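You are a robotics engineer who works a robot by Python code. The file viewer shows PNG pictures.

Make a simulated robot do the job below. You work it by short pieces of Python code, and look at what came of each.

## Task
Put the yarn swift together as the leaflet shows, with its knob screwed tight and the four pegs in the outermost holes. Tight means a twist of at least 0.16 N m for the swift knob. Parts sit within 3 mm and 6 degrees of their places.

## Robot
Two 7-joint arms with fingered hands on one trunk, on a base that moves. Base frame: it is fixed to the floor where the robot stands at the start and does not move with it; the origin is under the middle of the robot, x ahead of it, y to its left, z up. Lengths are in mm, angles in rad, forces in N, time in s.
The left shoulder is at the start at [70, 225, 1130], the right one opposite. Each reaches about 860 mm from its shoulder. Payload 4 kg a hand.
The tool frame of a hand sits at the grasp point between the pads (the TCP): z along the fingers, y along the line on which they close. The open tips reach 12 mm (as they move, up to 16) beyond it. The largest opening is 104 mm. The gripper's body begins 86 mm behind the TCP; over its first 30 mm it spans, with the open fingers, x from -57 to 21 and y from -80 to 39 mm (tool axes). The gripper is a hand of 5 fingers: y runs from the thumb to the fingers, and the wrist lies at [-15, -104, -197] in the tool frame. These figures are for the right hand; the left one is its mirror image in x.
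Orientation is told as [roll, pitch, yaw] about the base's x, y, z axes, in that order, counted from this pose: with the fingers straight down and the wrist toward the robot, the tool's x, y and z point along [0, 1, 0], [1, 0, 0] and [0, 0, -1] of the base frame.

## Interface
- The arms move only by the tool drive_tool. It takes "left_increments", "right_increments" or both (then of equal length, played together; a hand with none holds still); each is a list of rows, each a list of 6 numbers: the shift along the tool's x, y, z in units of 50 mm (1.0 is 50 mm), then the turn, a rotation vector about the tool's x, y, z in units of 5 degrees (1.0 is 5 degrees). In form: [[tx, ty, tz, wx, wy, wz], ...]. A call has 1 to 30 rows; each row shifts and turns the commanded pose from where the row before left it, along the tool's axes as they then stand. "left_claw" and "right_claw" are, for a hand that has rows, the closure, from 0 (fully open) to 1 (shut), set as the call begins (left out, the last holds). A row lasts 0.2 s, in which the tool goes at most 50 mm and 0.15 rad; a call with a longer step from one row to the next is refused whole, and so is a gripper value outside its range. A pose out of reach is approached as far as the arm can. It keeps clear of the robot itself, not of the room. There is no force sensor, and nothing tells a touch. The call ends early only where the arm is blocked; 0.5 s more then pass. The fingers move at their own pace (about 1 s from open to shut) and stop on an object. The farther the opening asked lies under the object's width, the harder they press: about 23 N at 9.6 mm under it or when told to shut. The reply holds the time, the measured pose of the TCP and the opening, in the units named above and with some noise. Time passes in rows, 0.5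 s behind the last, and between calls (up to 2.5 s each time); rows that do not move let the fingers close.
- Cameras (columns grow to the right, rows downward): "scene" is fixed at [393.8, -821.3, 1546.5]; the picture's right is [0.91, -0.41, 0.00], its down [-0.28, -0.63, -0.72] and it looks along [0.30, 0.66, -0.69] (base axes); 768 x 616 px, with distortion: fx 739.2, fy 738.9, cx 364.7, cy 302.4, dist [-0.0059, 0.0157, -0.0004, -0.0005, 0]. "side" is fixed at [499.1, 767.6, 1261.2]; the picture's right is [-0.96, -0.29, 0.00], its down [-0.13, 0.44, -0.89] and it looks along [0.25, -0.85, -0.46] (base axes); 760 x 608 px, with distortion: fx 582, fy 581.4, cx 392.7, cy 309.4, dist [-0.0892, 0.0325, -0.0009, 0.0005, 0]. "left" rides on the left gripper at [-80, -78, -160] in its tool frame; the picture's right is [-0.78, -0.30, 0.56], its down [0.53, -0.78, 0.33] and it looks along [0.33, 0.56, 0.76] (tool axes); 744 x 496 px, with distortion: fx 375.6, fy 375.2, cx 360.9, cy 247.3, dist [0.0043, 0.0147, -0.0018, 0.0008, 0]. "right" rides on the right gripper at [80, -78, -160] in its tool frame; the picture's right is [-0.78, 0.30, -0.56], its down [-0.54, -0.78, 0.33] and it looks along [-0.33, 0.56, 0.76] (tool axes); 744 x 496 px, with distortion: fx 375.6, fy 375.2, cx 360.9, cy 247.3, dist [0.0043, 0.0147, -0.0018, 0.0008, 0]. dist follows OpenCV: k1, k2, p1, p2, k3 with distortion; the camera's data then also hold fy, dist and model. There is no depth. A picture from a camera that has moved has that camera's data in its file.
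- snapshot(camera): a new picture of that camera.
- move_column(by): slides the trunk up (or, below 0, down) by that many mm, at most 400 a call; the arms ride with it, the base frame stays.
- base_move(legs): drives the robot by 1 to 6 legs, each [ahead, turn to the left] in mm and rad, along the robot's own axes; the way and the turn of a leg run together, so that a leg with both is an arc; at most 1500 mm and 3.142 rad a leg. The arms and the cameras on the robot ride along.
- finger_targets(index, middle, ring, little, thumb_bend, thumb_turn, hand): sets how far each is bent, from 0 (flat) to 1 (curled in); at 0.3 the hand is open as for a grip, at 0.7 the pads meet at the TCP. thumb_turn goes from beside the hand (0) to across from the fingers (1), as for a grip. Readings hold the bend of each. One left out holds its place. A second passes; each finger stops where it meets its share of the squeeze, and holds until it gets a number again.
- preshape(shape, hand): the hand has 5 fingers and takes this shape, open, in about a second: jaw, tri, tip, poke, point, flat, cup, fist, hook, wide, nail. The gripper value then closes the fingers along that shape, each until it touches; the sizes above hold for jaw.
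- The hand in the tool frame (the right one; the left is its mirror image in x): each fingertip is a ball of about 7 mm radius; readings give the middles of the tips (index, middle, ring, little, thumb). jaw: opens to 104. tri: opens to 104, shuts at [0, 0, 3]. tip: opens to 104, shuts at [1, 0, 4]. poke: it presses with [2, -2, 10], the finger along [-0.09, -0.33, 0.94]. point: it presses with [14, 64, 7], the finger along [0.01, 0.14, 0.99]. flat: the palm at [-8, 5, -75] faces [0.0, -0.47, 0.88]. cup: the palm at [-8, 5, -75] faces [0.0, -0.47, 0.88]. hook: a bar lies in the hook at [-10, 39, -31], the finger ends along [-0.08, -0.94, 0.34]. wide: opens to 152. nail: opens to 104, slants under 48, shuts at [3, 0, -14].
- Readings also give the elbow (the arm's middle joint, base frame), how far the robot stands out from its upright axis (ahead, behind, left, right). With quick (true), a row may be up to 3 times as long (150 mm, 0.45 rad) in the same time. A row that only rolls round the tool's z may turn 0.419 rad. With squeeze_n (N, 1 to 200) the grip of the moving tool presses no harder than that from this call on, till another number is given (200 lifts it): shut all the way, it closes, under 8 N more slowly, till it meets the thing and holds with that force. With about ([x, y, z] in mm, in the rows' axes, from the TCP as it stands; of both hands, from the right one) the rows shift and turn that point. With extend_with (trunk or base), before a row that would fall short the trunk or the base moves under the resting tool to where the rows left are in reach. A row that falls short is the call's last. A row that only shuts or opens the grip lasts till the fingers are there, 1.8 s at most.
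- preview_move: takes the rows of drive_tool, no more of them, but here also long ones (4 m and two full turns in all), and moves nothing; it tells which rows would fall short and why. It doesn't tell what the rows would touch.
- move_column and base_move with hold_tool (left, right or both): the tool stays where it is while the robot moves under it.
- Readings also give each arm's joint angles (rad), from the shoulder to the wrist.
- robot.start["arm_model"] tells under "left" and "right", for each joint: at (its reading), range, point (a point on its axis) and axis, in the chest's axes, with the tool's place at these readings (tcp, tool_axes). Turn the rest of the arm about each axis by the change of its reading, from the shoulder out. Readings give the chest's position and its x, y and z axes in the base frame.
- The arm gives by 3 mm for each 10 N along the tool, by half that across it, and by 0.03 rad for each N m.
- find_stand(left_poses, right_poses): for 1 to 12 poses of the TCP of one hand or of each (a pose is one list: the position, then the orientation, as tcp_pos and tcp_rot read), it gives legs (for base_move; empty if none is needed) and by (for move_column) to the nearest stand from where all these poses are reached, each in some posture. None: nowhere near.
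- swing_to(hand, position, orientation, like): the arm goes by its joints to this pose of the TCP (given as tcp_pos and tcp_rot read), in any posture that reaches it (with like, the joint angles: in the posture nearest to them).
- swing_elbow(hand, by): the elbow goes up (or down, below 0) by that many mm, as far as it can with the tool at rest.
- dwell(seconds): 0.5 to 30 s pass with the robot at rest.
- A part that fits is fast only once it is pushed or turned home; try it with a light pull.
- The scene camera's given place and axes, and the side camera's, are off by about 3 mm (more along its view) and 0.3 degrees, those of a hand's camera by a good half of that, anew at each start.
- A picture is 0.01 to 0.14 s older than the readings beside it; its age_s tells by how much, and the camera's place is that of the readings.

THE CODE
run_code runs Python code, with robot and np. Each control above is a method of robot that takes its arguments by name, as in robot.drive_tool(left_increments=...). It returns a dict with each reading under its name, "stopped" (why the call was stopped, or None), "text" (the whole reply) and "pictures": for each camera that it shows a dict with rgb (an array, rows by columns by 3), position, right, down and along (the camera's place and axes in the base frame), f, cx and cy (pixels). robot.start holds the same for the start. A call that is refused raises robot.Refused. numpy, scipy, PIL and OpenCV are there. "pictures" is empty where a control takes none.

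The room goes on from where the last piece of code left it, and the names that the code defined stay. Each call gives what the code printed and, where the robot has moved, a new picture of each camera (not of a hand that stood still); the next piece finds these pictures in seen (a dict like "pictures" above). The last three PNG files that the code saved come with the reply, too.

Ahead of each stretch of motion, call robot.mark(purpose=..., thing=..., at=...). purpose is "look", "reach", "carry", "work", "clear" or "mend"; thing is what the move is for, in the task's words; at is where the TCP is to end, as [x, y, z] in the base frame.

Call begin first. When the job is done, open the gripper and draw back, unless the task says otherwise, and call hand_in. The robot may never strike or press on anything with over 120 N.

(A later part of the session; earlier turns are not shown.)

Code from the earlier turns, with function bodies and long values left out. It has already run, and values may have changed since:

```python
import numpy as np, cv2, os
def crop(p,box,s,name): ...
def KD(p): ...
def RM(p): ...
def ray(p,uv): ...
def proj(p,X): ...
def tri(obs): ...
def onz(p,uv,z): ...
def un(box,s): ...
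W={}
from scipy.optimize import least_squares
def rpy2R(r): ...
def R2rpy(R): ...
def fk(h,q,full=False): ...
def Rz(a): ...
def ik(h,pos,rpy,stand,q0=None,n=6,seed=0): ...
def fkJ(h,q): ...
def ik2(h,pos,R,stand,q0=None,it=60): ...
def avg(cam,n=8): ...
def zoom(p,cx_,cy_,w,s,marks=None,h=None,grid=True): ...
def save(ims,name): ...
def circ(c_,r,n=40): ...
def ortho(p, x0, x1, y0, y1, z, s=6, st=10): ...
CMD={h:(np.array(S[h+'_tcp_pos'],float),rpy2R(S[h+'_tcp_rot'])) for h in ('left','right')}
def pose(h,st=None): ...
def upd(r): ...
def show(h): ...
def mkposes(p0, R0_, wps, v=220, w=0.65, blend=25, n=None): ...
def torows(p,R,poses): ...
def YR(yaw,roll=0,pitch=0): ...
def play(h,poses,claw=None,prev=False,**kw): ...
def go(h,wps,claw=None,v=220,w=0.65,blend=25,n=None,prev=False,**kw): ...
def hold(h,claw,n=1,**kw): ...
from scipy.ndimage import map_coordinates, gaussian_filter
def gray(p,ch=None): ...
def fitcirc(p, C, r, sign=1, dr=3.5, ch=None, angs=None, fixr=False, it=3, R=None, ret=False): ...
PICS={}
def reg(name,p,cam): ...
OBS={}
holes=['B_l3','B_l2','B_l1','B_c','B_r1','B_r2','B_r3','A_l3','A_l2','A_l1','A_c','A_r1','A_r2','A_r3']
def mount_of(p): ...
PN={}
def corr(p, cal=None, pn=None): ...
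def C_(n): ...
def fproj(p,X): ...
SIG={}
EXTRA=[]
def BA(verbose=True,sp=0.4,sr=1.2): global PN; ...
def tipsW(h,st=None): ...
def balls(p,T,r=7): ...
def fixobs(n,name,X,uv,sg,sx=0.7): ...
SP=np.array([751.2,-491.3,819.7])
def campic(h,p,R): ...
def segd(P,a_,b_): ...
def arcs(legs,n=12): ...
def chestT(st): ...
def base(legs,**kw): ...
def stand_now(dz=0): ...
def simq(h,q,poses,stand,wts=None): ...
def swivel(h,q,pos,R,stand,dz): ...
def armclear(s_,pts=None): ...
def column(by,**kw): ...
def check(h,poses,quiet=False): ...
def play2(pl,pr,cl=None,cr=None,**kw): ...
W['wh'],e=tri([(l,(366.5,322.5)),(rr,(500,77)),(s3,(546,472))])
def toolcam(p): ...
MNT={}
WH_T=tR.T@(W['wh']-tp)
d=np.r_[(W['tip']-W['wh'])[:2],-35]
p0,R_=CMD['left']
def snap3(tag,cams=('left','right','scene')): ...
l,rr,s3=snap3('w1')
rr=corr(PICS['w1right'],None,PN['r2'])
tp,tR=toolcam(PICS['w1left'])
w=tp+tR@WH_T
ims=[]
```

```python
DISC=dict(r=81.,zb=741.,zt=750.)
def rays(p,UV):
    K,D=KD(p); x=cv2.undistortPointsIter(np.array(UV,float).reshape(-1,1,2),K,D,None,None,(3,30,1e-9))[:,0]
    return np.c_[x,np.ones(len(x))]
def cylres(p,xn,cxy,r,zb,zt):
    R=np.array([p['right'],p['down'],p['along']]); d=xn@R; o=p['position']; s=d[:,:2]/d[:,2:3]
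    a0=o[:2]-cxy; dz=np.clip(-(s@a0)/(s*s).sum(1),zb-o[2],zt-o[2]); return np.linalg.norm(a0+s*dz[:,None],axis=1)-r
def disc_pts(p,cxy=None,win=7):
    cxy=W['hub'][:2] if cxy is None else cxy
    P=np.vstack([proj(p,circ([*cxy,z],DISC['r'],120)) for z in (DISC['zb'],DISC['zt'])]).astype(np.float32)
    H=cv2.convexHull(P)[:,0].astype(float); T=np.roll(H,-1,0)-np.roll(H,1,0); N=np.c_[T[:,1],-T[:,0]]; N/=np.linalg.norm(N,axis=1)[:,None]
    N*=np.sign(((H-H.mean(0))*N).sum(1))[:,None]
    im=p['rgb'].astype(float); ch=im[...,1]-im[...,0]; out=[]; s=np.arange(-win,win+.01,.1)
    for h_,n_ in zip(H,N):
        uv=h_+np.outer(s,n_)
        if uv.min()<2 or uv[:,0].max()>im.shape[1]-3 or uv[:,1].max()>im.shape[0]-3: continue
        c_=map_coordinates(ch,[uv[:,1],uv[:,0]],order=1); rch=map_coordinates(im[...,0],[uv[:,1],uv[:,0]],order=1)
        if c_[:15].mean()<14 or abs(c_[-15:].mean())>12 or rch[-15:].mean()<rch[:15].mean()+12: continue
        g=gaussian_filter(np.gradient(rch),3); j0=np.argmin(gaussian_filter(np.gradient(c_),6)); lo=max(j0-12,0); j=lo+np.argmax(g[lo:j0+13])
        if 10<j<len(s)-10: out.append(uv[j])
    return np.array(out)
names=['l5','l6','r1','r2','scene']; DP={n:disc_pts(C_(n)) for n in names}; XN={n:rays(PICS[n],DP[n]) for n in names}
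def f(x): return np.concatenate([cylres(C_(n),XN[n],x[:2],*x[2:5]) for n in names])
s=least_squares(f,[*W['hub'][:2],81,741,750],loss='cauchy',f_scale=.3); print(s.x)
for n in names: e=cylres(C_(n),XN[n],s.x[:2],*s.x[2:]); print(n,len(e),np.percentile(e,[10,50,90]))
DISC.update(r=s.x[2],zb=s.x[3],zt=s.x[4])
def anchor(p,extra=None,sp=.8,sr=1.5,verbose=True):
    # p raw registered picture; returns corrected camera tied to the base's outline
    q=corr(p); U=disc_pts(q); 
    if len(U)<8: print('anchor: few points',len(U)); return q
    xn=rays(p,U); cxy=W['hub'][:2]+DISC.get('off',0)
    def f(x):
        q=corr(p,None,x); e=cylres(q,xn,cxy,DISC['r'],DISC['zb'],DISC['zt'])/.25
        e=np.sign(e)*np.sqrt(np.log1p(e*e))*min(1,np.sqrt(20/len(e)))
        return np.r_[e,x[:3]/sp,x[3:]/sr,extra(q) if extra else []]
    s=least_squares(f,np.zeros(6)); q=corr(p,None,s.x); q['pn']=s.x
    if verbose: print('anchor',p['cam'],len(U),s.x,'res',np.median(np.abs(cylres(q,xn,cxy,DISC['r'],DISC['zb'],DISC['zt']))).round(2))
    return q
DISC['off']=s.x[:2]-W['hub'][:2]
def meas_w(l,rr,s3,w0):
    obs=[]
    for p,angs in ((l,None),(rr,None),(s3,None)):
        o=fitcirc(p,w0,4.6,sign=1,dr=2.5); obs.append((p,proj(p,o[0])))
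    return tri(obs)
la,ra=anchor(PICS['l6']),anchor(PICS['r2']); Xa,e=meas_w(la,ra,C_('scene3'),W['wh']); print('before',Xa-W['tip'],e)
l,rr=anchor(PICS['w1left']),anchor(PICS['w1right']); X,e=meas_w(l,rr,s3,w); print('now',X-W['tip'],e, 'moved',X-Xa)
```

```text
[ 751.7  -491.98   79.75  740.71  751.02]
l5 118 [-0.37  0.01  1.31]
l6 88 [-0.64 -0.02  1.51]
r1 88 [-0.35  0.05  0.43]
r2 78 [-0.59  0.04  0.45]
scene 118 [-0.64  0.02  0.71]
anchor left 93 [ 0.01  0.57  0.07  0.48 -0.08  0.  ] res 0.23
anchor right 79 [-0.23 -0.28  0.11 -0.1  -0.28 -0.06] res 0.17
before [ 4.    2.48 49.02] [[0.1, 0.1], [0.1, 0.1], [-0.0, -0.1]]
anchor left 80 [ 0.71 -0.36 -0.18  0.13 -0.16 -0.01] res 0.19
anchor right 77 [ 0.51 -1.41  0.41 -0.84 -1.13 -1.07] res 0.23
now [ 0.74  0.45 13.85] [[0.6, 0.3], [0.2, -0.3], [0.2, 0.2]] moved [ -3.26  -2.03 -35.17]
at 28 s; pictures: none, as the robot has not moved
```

```python
p0,R_=CMD['left']
r=play('left',[(p0+d_,R_) for d_ in np.array([[-.5,-.6,-1.5],[-.5,-.6,-4],[-.5,-.6,-7],[-.5,-.6,-10],[-.5,-.6,-13],[-.5,-.6,-15]])])
l,rr,s3=snap3('w2')
save([zoom(l,370,325,90,6),zoom(rr,450,120,80,6),zoom(s3,535,500,80,6)],'a.png')
```

```text
t 29.4 left pos [ 745.8 -492.5  823.1] rpy [0.001, 0.004, -1.304] open 29.1 stopped None | meas-cmd [-0.71  2.29  1.1 ] [0.0041, 0.0001, -0.004]
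   tips [[-6.5, 20.5, 2.9], [11.0, 22.5, 3.2], [26.8, 15.7, -0.4], [42.4, 17.9, -12.0], [0.0, -21.7, 3.9]] q [ 0.96  0.22 -1.12  1.29  0.86 -1.01  0.09] chest [228.4, -184.9, 1189.1]
at 29 s; pictures: scene, left, side, a.png
```

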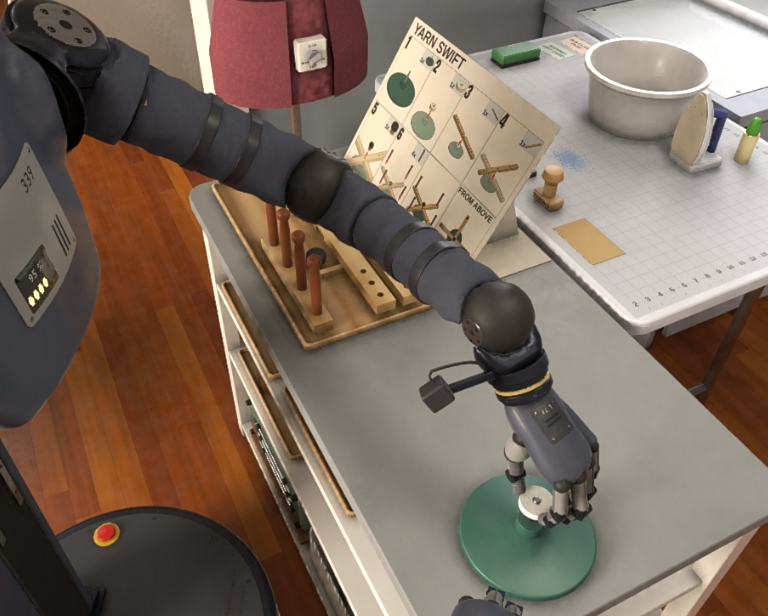

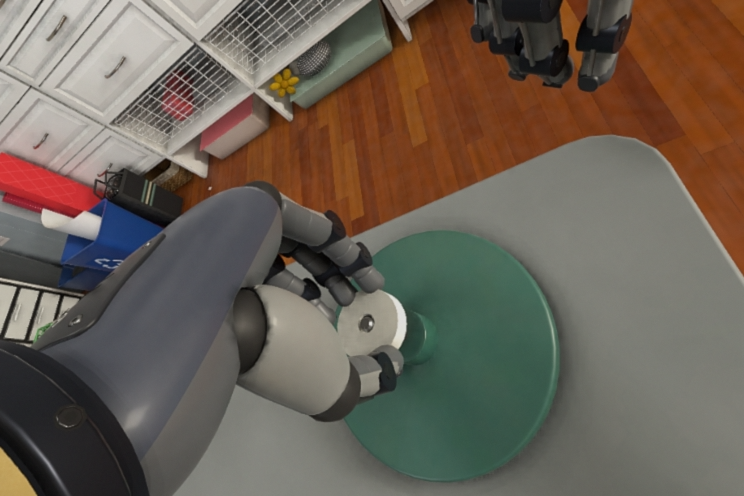

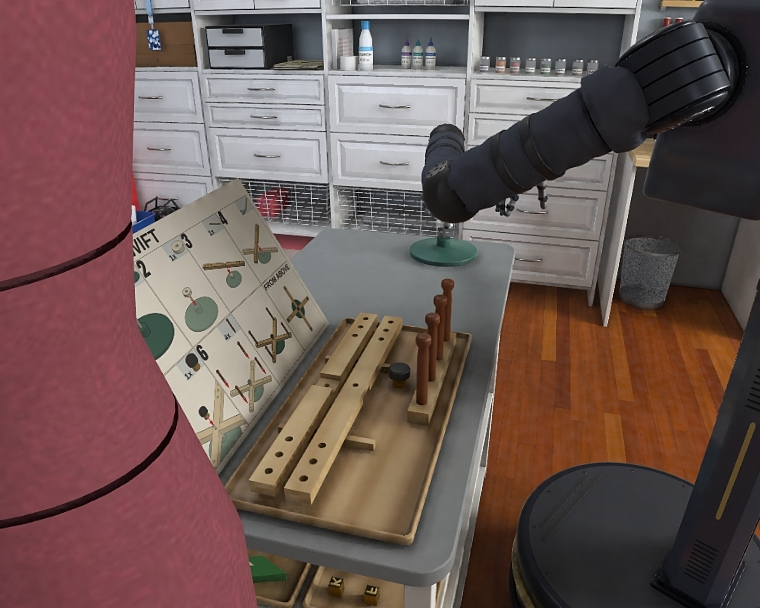

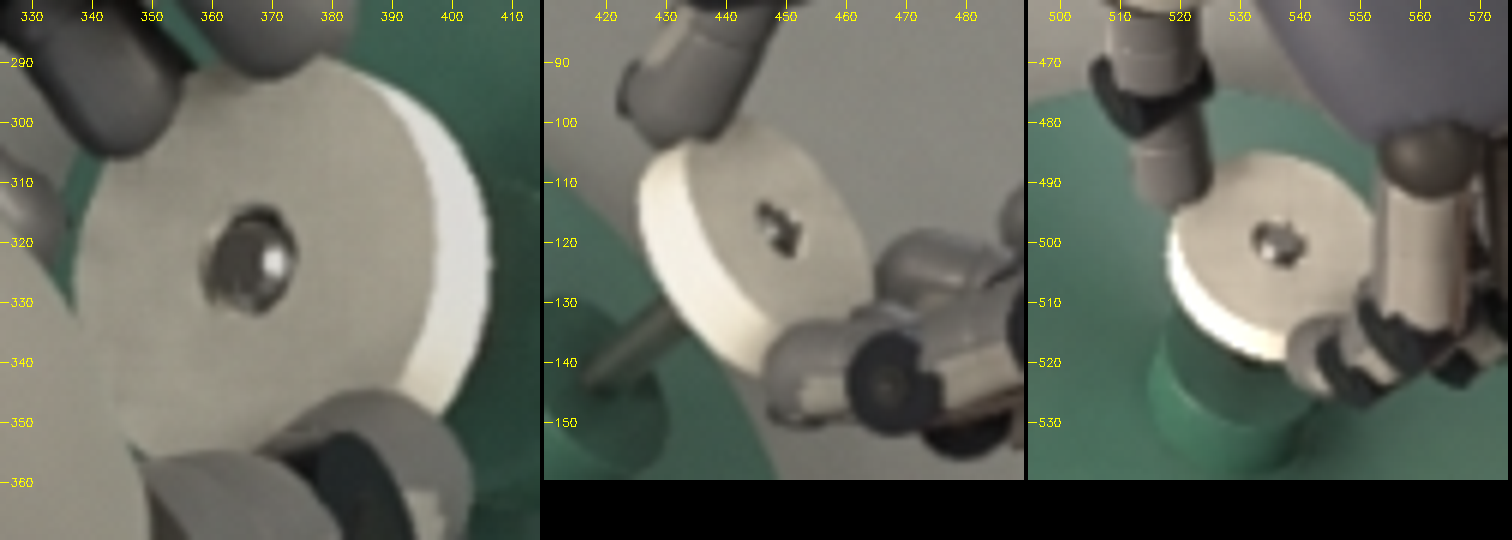

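```python
p0,R_=CMD['left']
go('left',[(p0+[0,0,-30.3],R_)],v=45)
l,rr,s3=snap3('w3')
save([zoom(l,370,325,90,6),zoom(rr,425,140,80,6),zoom(s3,533,515,80,6)],'a.png')
X,e=meas_w(anchor(PICS['w3left']),anchor(PICS['w3right']),s3,np.r_[W['tip'][:2],790]); print(X,e)
```

```text
t 30.8 left pos [ 747.1 -494.4  791.6] rpy [0.001, 0.004, -1.304] open 29.2 stopped None | meas-cmd [ 0.59  0.39 -0.1 ] [0.0041, 0.0001, -0.004]
   tips [[-6.2, 20.2, 3.6], [11.1, 22.8, 3.2], [26.8, 15.7, -0.4], [42.4, 17.9, -12.0], [0.0, -23.7, 2.3]] q [ 0.92  0.2  -1.14  1.23  0.85 -0.95  0.05] chest [228.4, -184.9, 1189.1]
anchor left 64 [-0.37  0.57 -0.88  0.57  0.15  0.01] res 0.16
anchor right 50 [ 0.76 -1.47  0.09 -0.3  -0.63 -1.23] res 0.19
[ 751.75 -492.47  789.27] [[0.4, 0.4], [0.3, -0.2], [0.1, 0.3]]
at 31 s; pictures: scene, left, side, a.png
```

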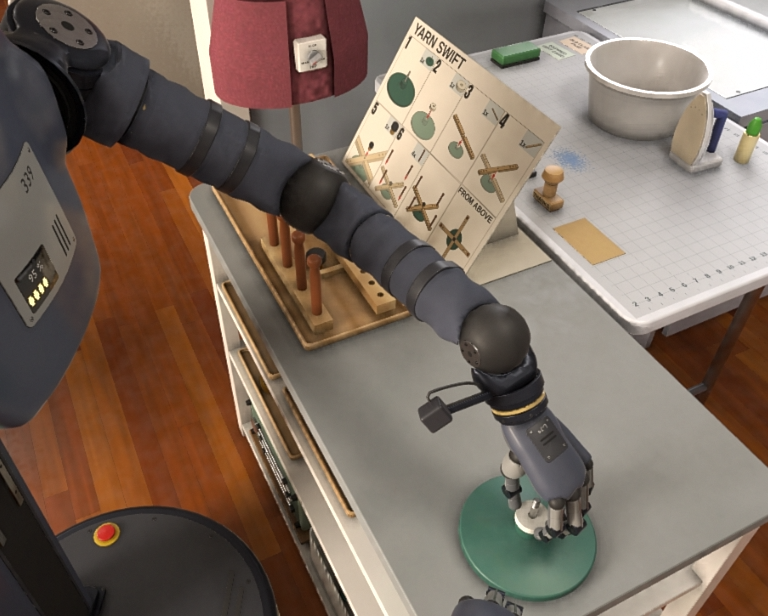

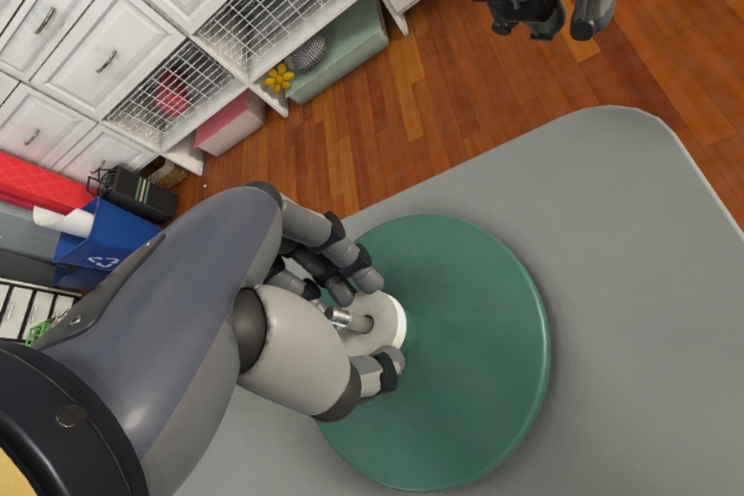

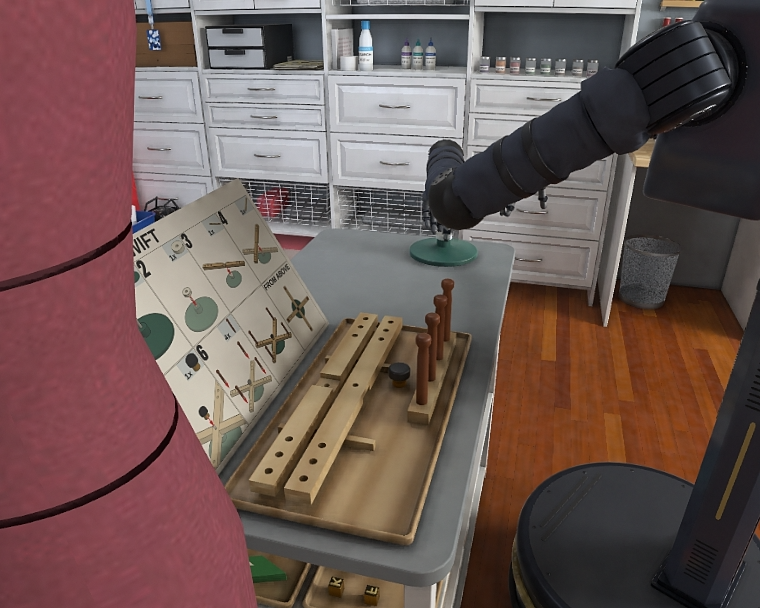

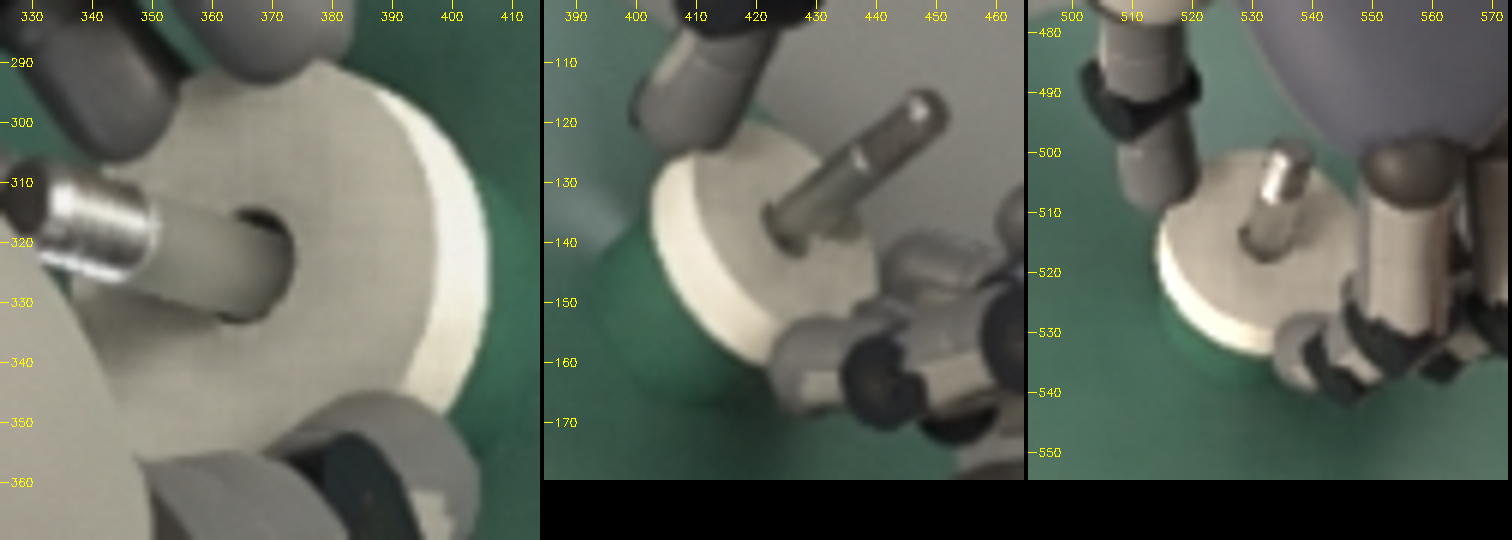

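```python
p0,R_=CMD['left']
robot.mark(purpose='clear',thing='washer',at=[747,-494,850])
ps=[(p0,R_)]*1+mkposes(p0,R_,[(p0+[0,0,50],R_)],v=120)[:-1]
RA=YR(0.0343)
ps=[(p0,R_)]+mkposes(p0,R_,[(p0+[0,0,55],R_),((770,-380,890),YR(-1.05)),((795,110,880),YR(0)),((797,148,812),RA)],v=240,blend=35)
c=check('left',ps)
if c['err']<1 and c['cl']>95:
    play('left',ps[:3],claw=0.56,squeeze_n=200) if False else None
    play('left',[(p0,R_),(p0+[0,0,4],R_),(p0+[0,0,18],R_),(p0+[0,0,40],R_)],claw=0.58)
    robot.mark(purpose='reach',thing='notched bar',at=[803,148,772])
    ps=mkposes(*CMD['left'],[((765,-400,885),YR(-1.1)),((795,110,880),YR(0)),((797,148,812),RA)],v=240,blend=35); check('left',ps)
    play('left',ps,claw=0.615)
```

```text
check left 19 {'err': 0.03, 'm': 0.29, 'cl': 128.12, 'elz': 996.85} end el [ 525.79  282.87 1240.69] [ 0.39  1.79 -1.22  1.96  0.35 -0.49  1.7 ]
t 32.9 left pos [ 746.3 -492.5  829.9] rpy [0.002, 0.004, -1.301] open 44.7 stopped None | meas-cmd [-0.21  2.29 -1.8 ] [0.0044, -0.0009, -0.001]
   tips [[-5.7, 29.2, 3.7], [11.2, 29.1, 4.7], [26.2, 29.0, 0.3], [42.3, 32.2, -12.1], [0.5, -29.9, 2.6]] q [ 0.96  0.22 -1.11  1.31  0.86 -1.03  0.09] chest [228.4, -184.8, 1189.1]
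check left 17 {'err': 0.04, 'm': 0.29, 'cl': 138.79, 'elz': 1009.73} end el [ 526.31  282.64 1241.18] [ 0.38  1.79 -1.21  1.96  0.35 -0.49  1.71]
t 36.7 left pos [797.7 148.5 814.5] rpy [0.003, 0.001, 0.036] open 39.2 stopped None | meas-cmd [0.7 0.5 2.5] [0.003, 0.0011, 0.0017]
   tips [[-5.3, 27.0, 4.2], [10.4, 26.7, 3.9], [27.6, 26.6, 0.4], [43.1, 29.9, -12.1], [-0.2, -27.6, 3.0]] q [ 0.41  1.79 -1.23  1.96  0.37 -0.49  1.68] chest [228.3, -184.7, 1189.4]
at 37 s; pictures: scene, left, side
```

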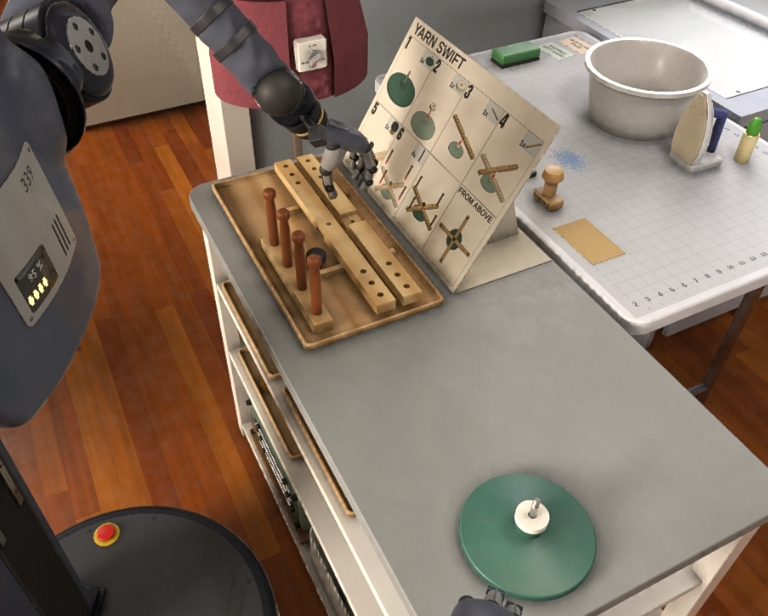

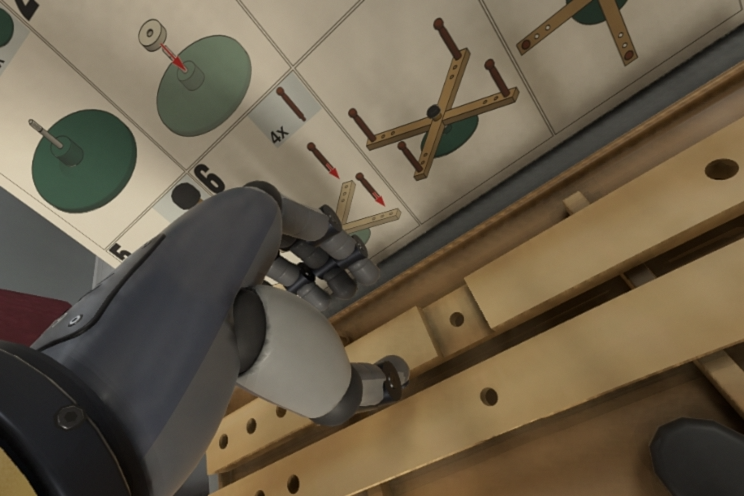

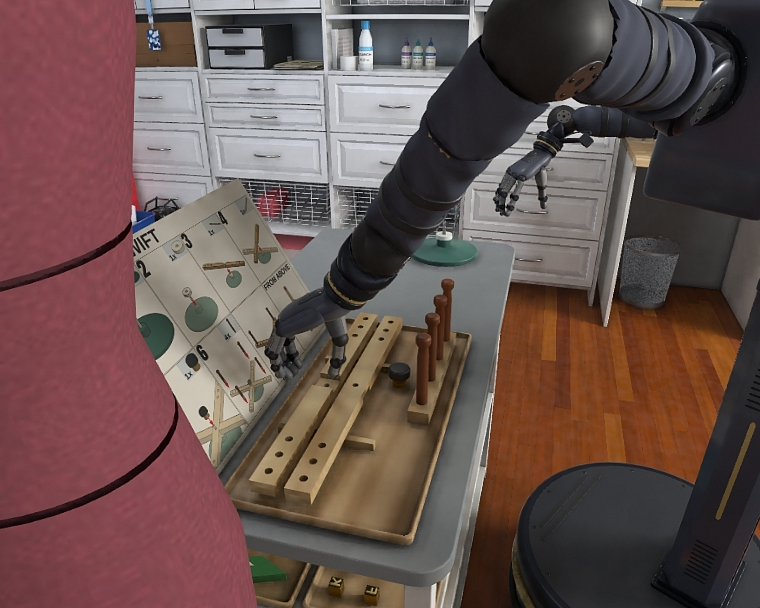

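```python
reg('l7',seen['left'],'left'); reg('scene4',avg('scene',4),'scene'); reg('side4',avg('side',4),'side')
for h in holes: W[h+'2']=W[h]+[.5,4.1,0]
vis={'scene4':['B_l3','B_l2','B_l1','B_c','B_r1','B_r2','B_r3','A_l3','A_l2','A_c','A_r1','A_r2','A_r3'],'side4':[h for h in holes],'l7':['A_c','B_c','A_r1','A_l3','A_l2','B_l1']}
for n,hs in vis.items():
    for h in hs:
        o=fitcirc(C_(n),W[h+'2'],4.0 if h.endswith('c') else 4.8,dr=3.5,it=4)
        OBS[n,h+'2']=proj(C_(n),o[0]); print(n,h,o[0]-W[h+'2'],round(o[1],2),round(o[2],2))
del OBS['side4','A_l1'+'2']
EXTRA.append(lambda X:np.array([X[k+'2'][2]-X[k][2] for k in holes if k!='A_l1'])/0.2)
BA(sp=.7,sr=1.5)
for k in ['A_c2','A_r32','A_l32','B_c2','B_r32','B_l32','tip','hub']: print(k,W[k])
l=C_('l7')
save([ortho(l,715,845,50,190,W['B_c2'][2],7)],'a.png')
save([zoom(l,440,330,220,5,balls(l,tipsW('left')),h=180)],'b.png')
```

```text
scene4 B_l3 [0.26 0.3  0.  ] 4.2 0.1
scene4 B_l2 [0.22 0.16 0.  ] 4.51 0.22
scene4 B_l1 [-0.04  0.24  0.  ] 4.1 0.11
scene4 B_c [-0.22  0.02  0.  ] 4.07 0.11
scene4 B_r1 [-0.31 -0.02  0.  ] 4.87 0.12
scene4 B_r2 [-0.56 -0.02  0.  ] 4.92 0.1
scene4 B_r3 [-0.74  0.01  0.  ] 4.76 0.1
scene4 A_l3 [-0.01 -0.17  0.  ] 4.38 0.2
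scene4 A_l2 [-0.18  0.16  0.  ] 4.31 0.23
scene4 A_c [-0.56 -0.16  0.  ] 3.97 0.1
scene4 A_r1 [-0.54 -0.17  0.  ] 4.52 0.2
scene4 A_r2 [-0.63 -0.47  0.  ] 4.59 0.11
scene4 A_r3 [-0.4  -0.02  0.  ] 4.77 0.1
side4 B_l3 [0.58 0.12 0.  ] 5.06 0.09
side4 B_l2 [ 0.37 -0.08  0.  ] 4.95 0.1
side4 B_l1 [ 0.22 -0.04  0.  ] 4.92 0.1
side4 B_c [-0.05  0.04  0.  ] 4.08 0.19
side4 B_r1 [-0.34 -0.21  0.  ] 4.97 0.17
side4 B_r2 [-0.49  0.25  0.  ] 4.77 0.11
side4 B_r3 [-0.85 -0.04  0.  ] 4.59 0.19
side4 A_l3 [ 0.33 -0.31  0.  ] 5.02 0.11
side4 A_l2 [ 0.31 -0.24  0.  ] 4.94 0.11
side4 A_l1 [ 0.25 -0.13  0.  ] 4.93 0.12
side4 A_c [-0.28 -0.32  0.  ] 4.09 0.11
side4 A_r1 [-0.68  0.15  0.  ] 4.87 0.1
side4 A_r2 [-0.56 -0.12  0.  ] 4.65 0.19
side4 A_r3 [-0.5   0.11  0.  ] 4.91 0.25
l7 A_c [-0.06  0.3   0.  ] 4.26 0.01
l7 B_c [0.08 0.54 0.  ] 4.27 0.0
l7 A_r1 [-0.35  0.43  0.  ] 5.07 0.0
l7 A_l3 [ 0.48 -0.19  0.  ] 4.93 0.01
l7 A_l2 [ 0.41 -0.01  0.  ] 4.99 0.09
l7 B_l1 [0.4  0.44 0.  ] 4.99 0.08
cal scene [-2.48 -2.12  4.23  1.93 -0.88  5.82]
cal side [ 0.91  1.03  3.39  0.12 -0.73  0.59]
cal left [-1.73 -1.58 -1.78  2.56  0.32  1.78]
cal right [ 0.8  -0.23  2.04 -0.05 -2.25 -0.72]
pn l0 [-0.43 -0.25  0.15 -0.68  0.2   0.64]
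pn r0 [ 0.17 -0.03  0.16  0.13 -0.43 -0.25]
pn l1 [ 0.32  0.31 -0.28  0.67  0.35 -0.33]
pn l5 [ 0.59 -0.27  0.25 -0.38 -0.6   0.36]
pn r1 [-0.1  -0.27 -0.15 -0.34  0.22 -0.26]
pn l6 [-0.35  0.47 -0.18  0.19  0.2  -0.01]
pn r2 [-0.16  0.1  -0.05 -0.07  0.11  0.19]
pn l7 [-0.22 -0.23  0.05  0.07  0.04  0.25]
res scene 0.19 0.72
res side 0.14 0.44
res l0 0.05 0.13
res r0 0.02 0.04
res l1 0.04 0.07
res l6 0.11 0.19
res r2 0.3 0.61
res l5 0.3 0.48
res r1 0.1 0.17
res scene3 0.08 0.11
res scene4 0.05 0.17
res side4 0.03 0.06
res l7 0.02 0.03
res ('tip', 'l1', (np.float64(-5.4), np.float64(31.4), np.float64(3.9))) 0.97 1.19
res ('tip', 'l1', (np.float64(11.1), np.float64(31.6), np.float64(3.8))) 1.12 1.54
res ('tip', 'l1', (np.float64(27.4), np.float64(31.6), np.float64(-0.1))) 0.44 0.6
res ('tip', 'l1', (np.float64(0.3), np.float64(-30.4), np.float64(2.6))) 3.05 3.78
res ('tip', 'l0', (np.float64(-6.1), np.float64(57.7), np.float64(2.9))) 0.2 0.27
res ('tip', 'l0', (np.float64(11.1), np.float64(59.4), np.float64(4.6))) 0.61 0.81
A_c2 [793.07 121.07 766.49]
A_r32 [800.12 -73.93 775.53]
A_l32 [786.37 315.89 775.61]
B_c2 [748.31 120.07 775.57]
B_r32 [754.78 -75.01 775.56]
B_l32 [741.81 314.97 775.65]
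tip [ 751.53 -492.2   820.13]
hub [ 751.49 -492.18  779.94]
at 37 s; pictures: a.png, b.png
```

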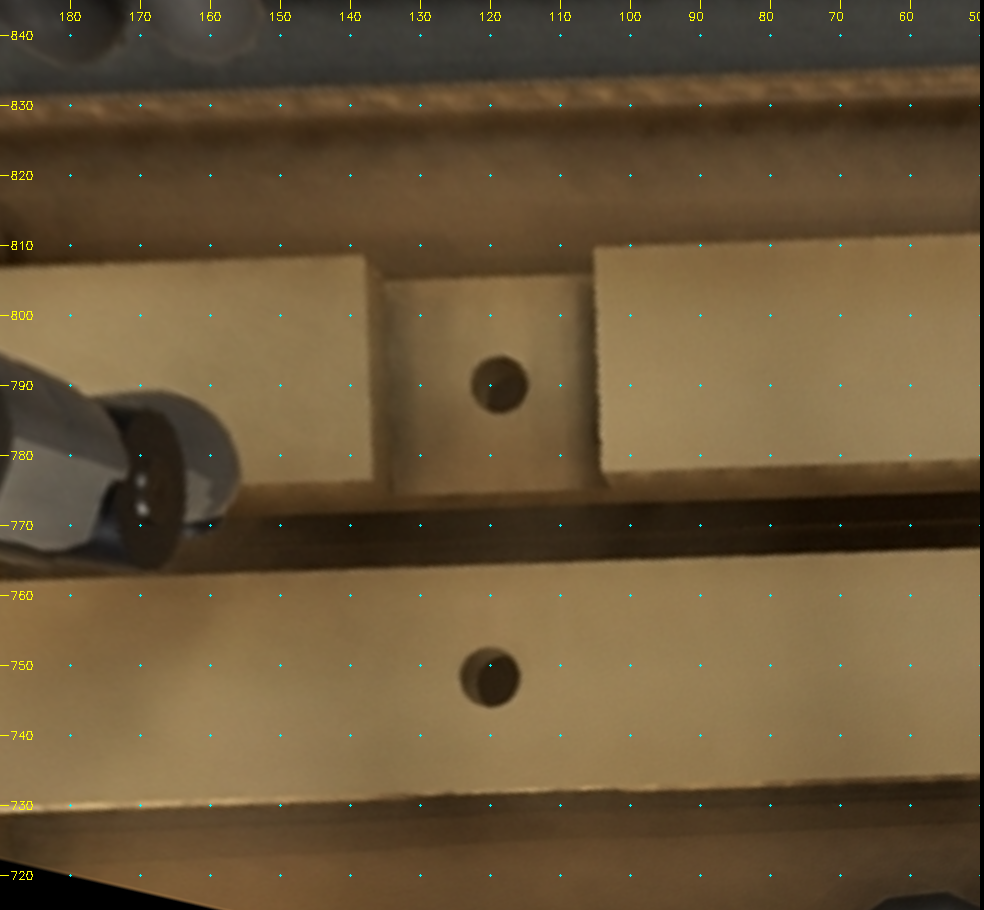

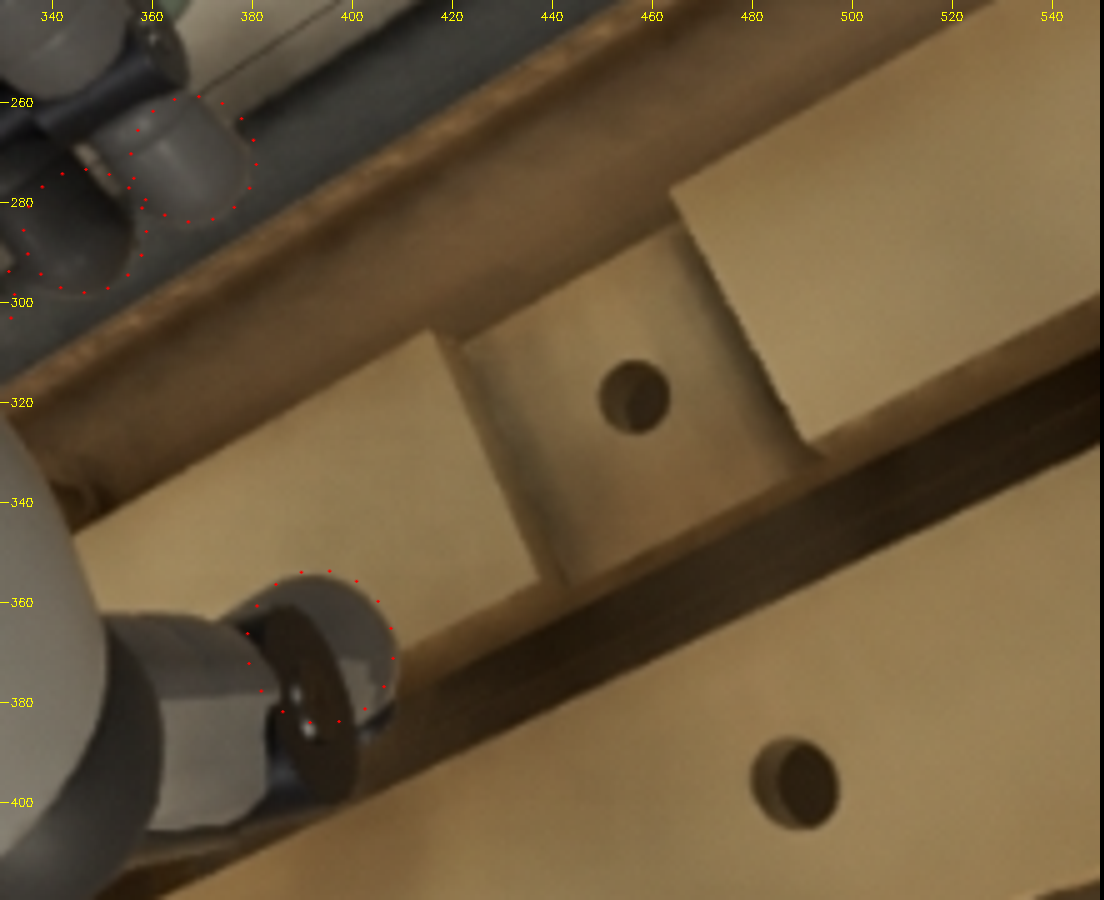

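```python
tp,tR=toolcam(PICS['l7']); off=tp+PN['l7'][:3]-CMD['left'][0]; print('off',off, onz(l,(573,195),757.5))
off=off*.7
robot.mark(purpose='reach',thing='notched bar',at=[806.5,148,771])
P_=lambda *x:(np.array(x,float)-off,RA)
ps=mkposes(*CMD['left'],[P_(797.8,148,790),P_(797.8,148,782.4)],v=70,blend=4)
ps+=[P_(799.5,148.05,782.1),P_(803,148.2,781.9),P_(807,148.3,781.7),P_(809.8,148.4,781.6),P_(808.5,148.35,780.8),P_(807,148.3,778),P_(806.7,148.3,774),P_(806.6,148.3,771)]
r=play('left',ps)
```

```text
off [0.51 1.04 1.45] [829.87  33.08 757.5 ]
t 39.8 left pos [805.7 148.4 769.7] rpy [0.005, 0.001, 0.036] open 40.7 stopped None | meas-cmd [-0.54  0.83 -0.28] [0.005, 0.0012, 0.0017]
   tips [[-5.3, 27.0, 4.2], [10.4, 26.7, 3.9], [27.6, 26.6, 0.4], [43.1, 29.9, -12.1], [-0.2, -27.6, 3.0]] q [ 0.41  1.67 -1.27  1.84  0.26 -0.49  1.74] chest [228.5, -184.7, 1189.4]
at 40 s; pictures: scene, left, side
```

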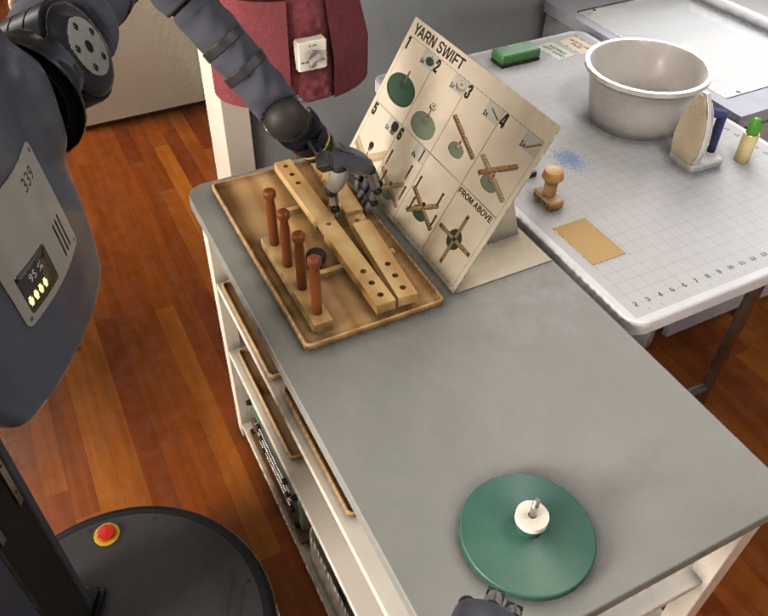

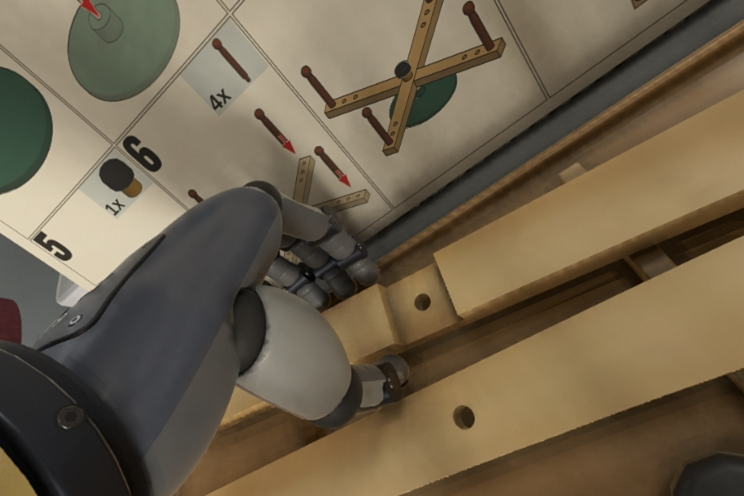

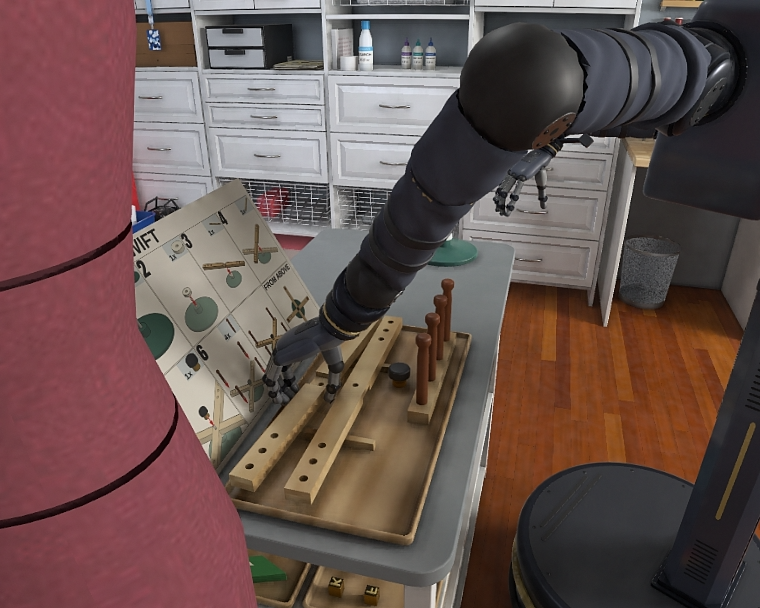

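```python
l,s4,d4=snap3('a1',('left','scene','side'))
ZT=775.6
o=fitcirc(l,onz(l,(422,301),766.5),4.2); print('A_c',o); Ac=o[0]
o=fitcirc(l,onz(l,(464,417),ZT),4.2); print('B_c',o)
o=fitcirc(d4,onz(d4,(249,465),ZT),5); print('A_l3',o); Al=o[0]
print('yaw',np.arctan2(Ac[0]-Al[0],Al[1]-Ac[1]))
print(tipsW('left'))
save([zoom(l,400,325,200,5,balls(l,tipsW('left')),h=180),zoom(d4,300,390,110,5,balls(d4,tipsW('left')))],'b.png')
```

```text
A_c (array([802.35, 121.12, 766.5 ]), np.float64(4.289032327942163), np.float64(0.015686467209620414))
B_c (array([747.92, 120.28, 775.6 ]), np.float64(4.308980725688923), np.float64(0.02208738392207632))
A_l3 (array([811.89, 315.83, 775.6 ]), np.float64(4.946254407483593), np.float64(0.1011363090634334))
yaw -0.048955811270160306
[[832.87 144.1  765.45]
 [832.   159.77 765.83]
 [831.29 176.94 769.41]
 [834.04 192.49 781.99]
 [778.12 147.22 766.73]]
at 40 s; pictures: b.png
```

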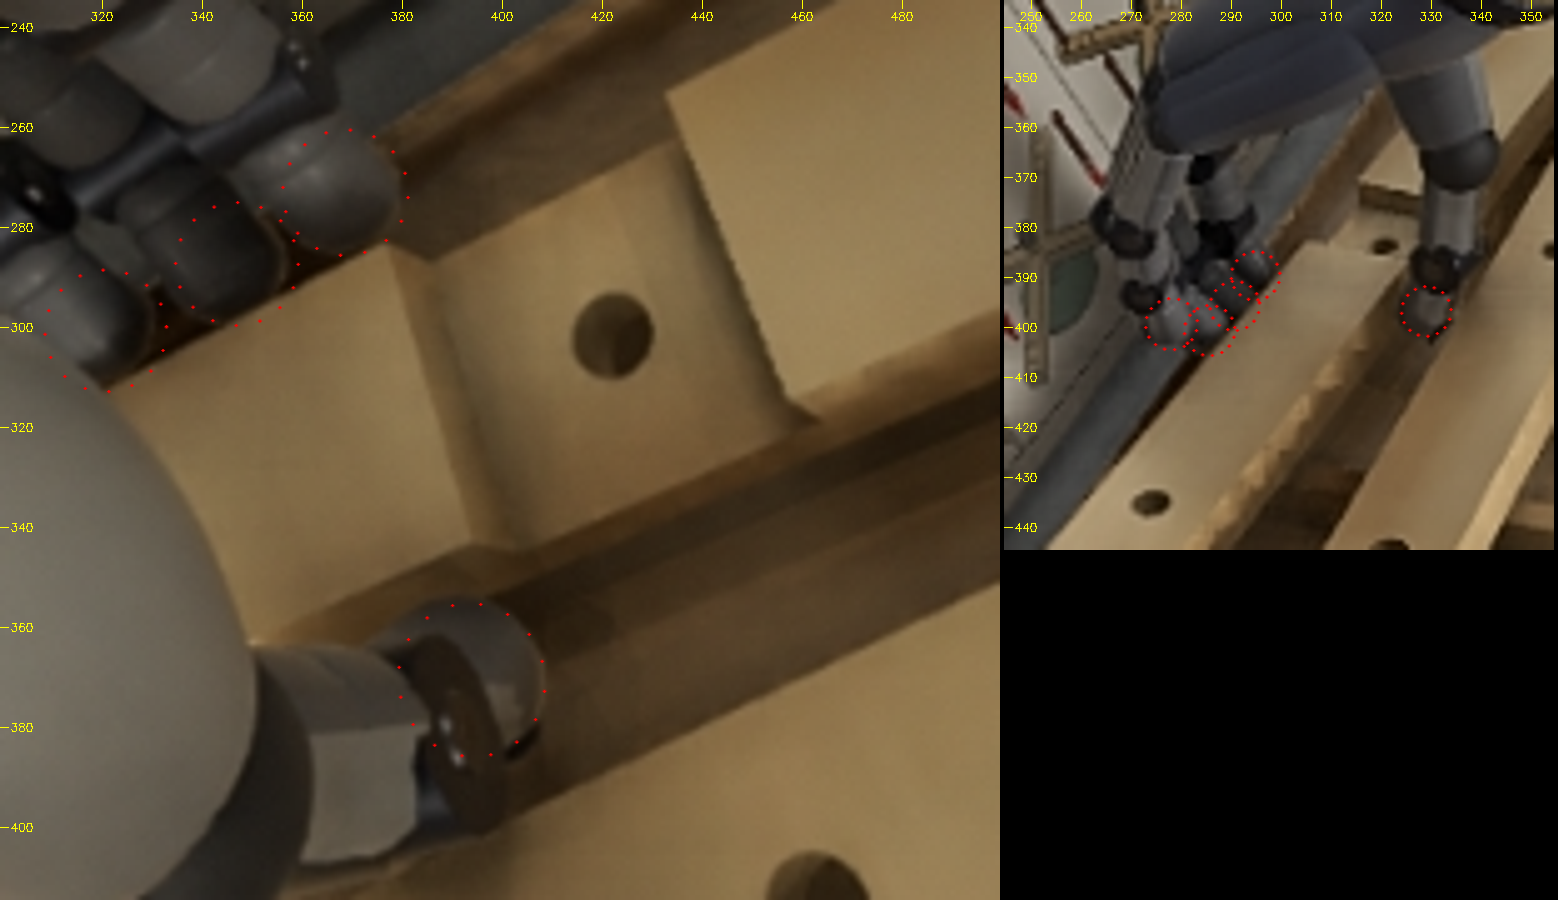

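```python
p0,_=CMD['left']; RA=YR(0.0)
play('left',[(p0+[-.5,0,.2],YR(0.015)),(p0+[-1,0,.3],RA),(p0+[-1,0,.3],RA)],claw=0.82,squeeze_n=200)
l,s4,d4=snap3('a2',('left','scene','side'))
robot.mark(purpose='carry',thing='notched bar',at=[751,-465,804])
p0,_=CMD['left']
go('left',[(p0+[0,0,45],RA)],v=70)
l2_,s5,d5=snap3('a3',('left','scene','side'))
save([zoom(l,400,325,200,4,h=180),zoom(l2_,400,325,200,4,h=180)],'b.png')
```

```text
t 40.9 left pos [805.6 148.2 770.2] rpy [0.004, 0.001, 0.001] open 29.0 stopped None | meas-cmd [ 0.36  0.63 -0.08] [0.004, 0.001, 0.001]
   tips [[-6.8, 21.4, 3.9], [11.2, 21.4, 2.6], [27.6, 20.6, 0.5], [41.7, 19.9, -11.4], [-2.2, -19.8, 1.7]] q [ 0.4   1.67 -1.27  1.84  0.25 -0.46  1.72] chest [228.6, -184.6, 1189.4]
t 42.6 left pos [806.9 149.7 814.8] rpy [0.005, 0.001, 0.001] open 27.0 stopped None | meas-cmd [ 1.66  2.13 -0.48] [0.005, 0.001, 0.001]
   tips [[-6.8, 21.4, 3.9], [10.6, 20.1, 3.9], [28.3, 21.9, 0.0], [41.7, 19.9, -11.4], [-0.7, -20.2, 2.4]] q [ 0.39  1.78 -1.2   1.92  0.42 -0.46  1.6 ] chest [228.7, -184.5, 1189.4]
at 43 s; pictures: scene, left, side, b.png
```

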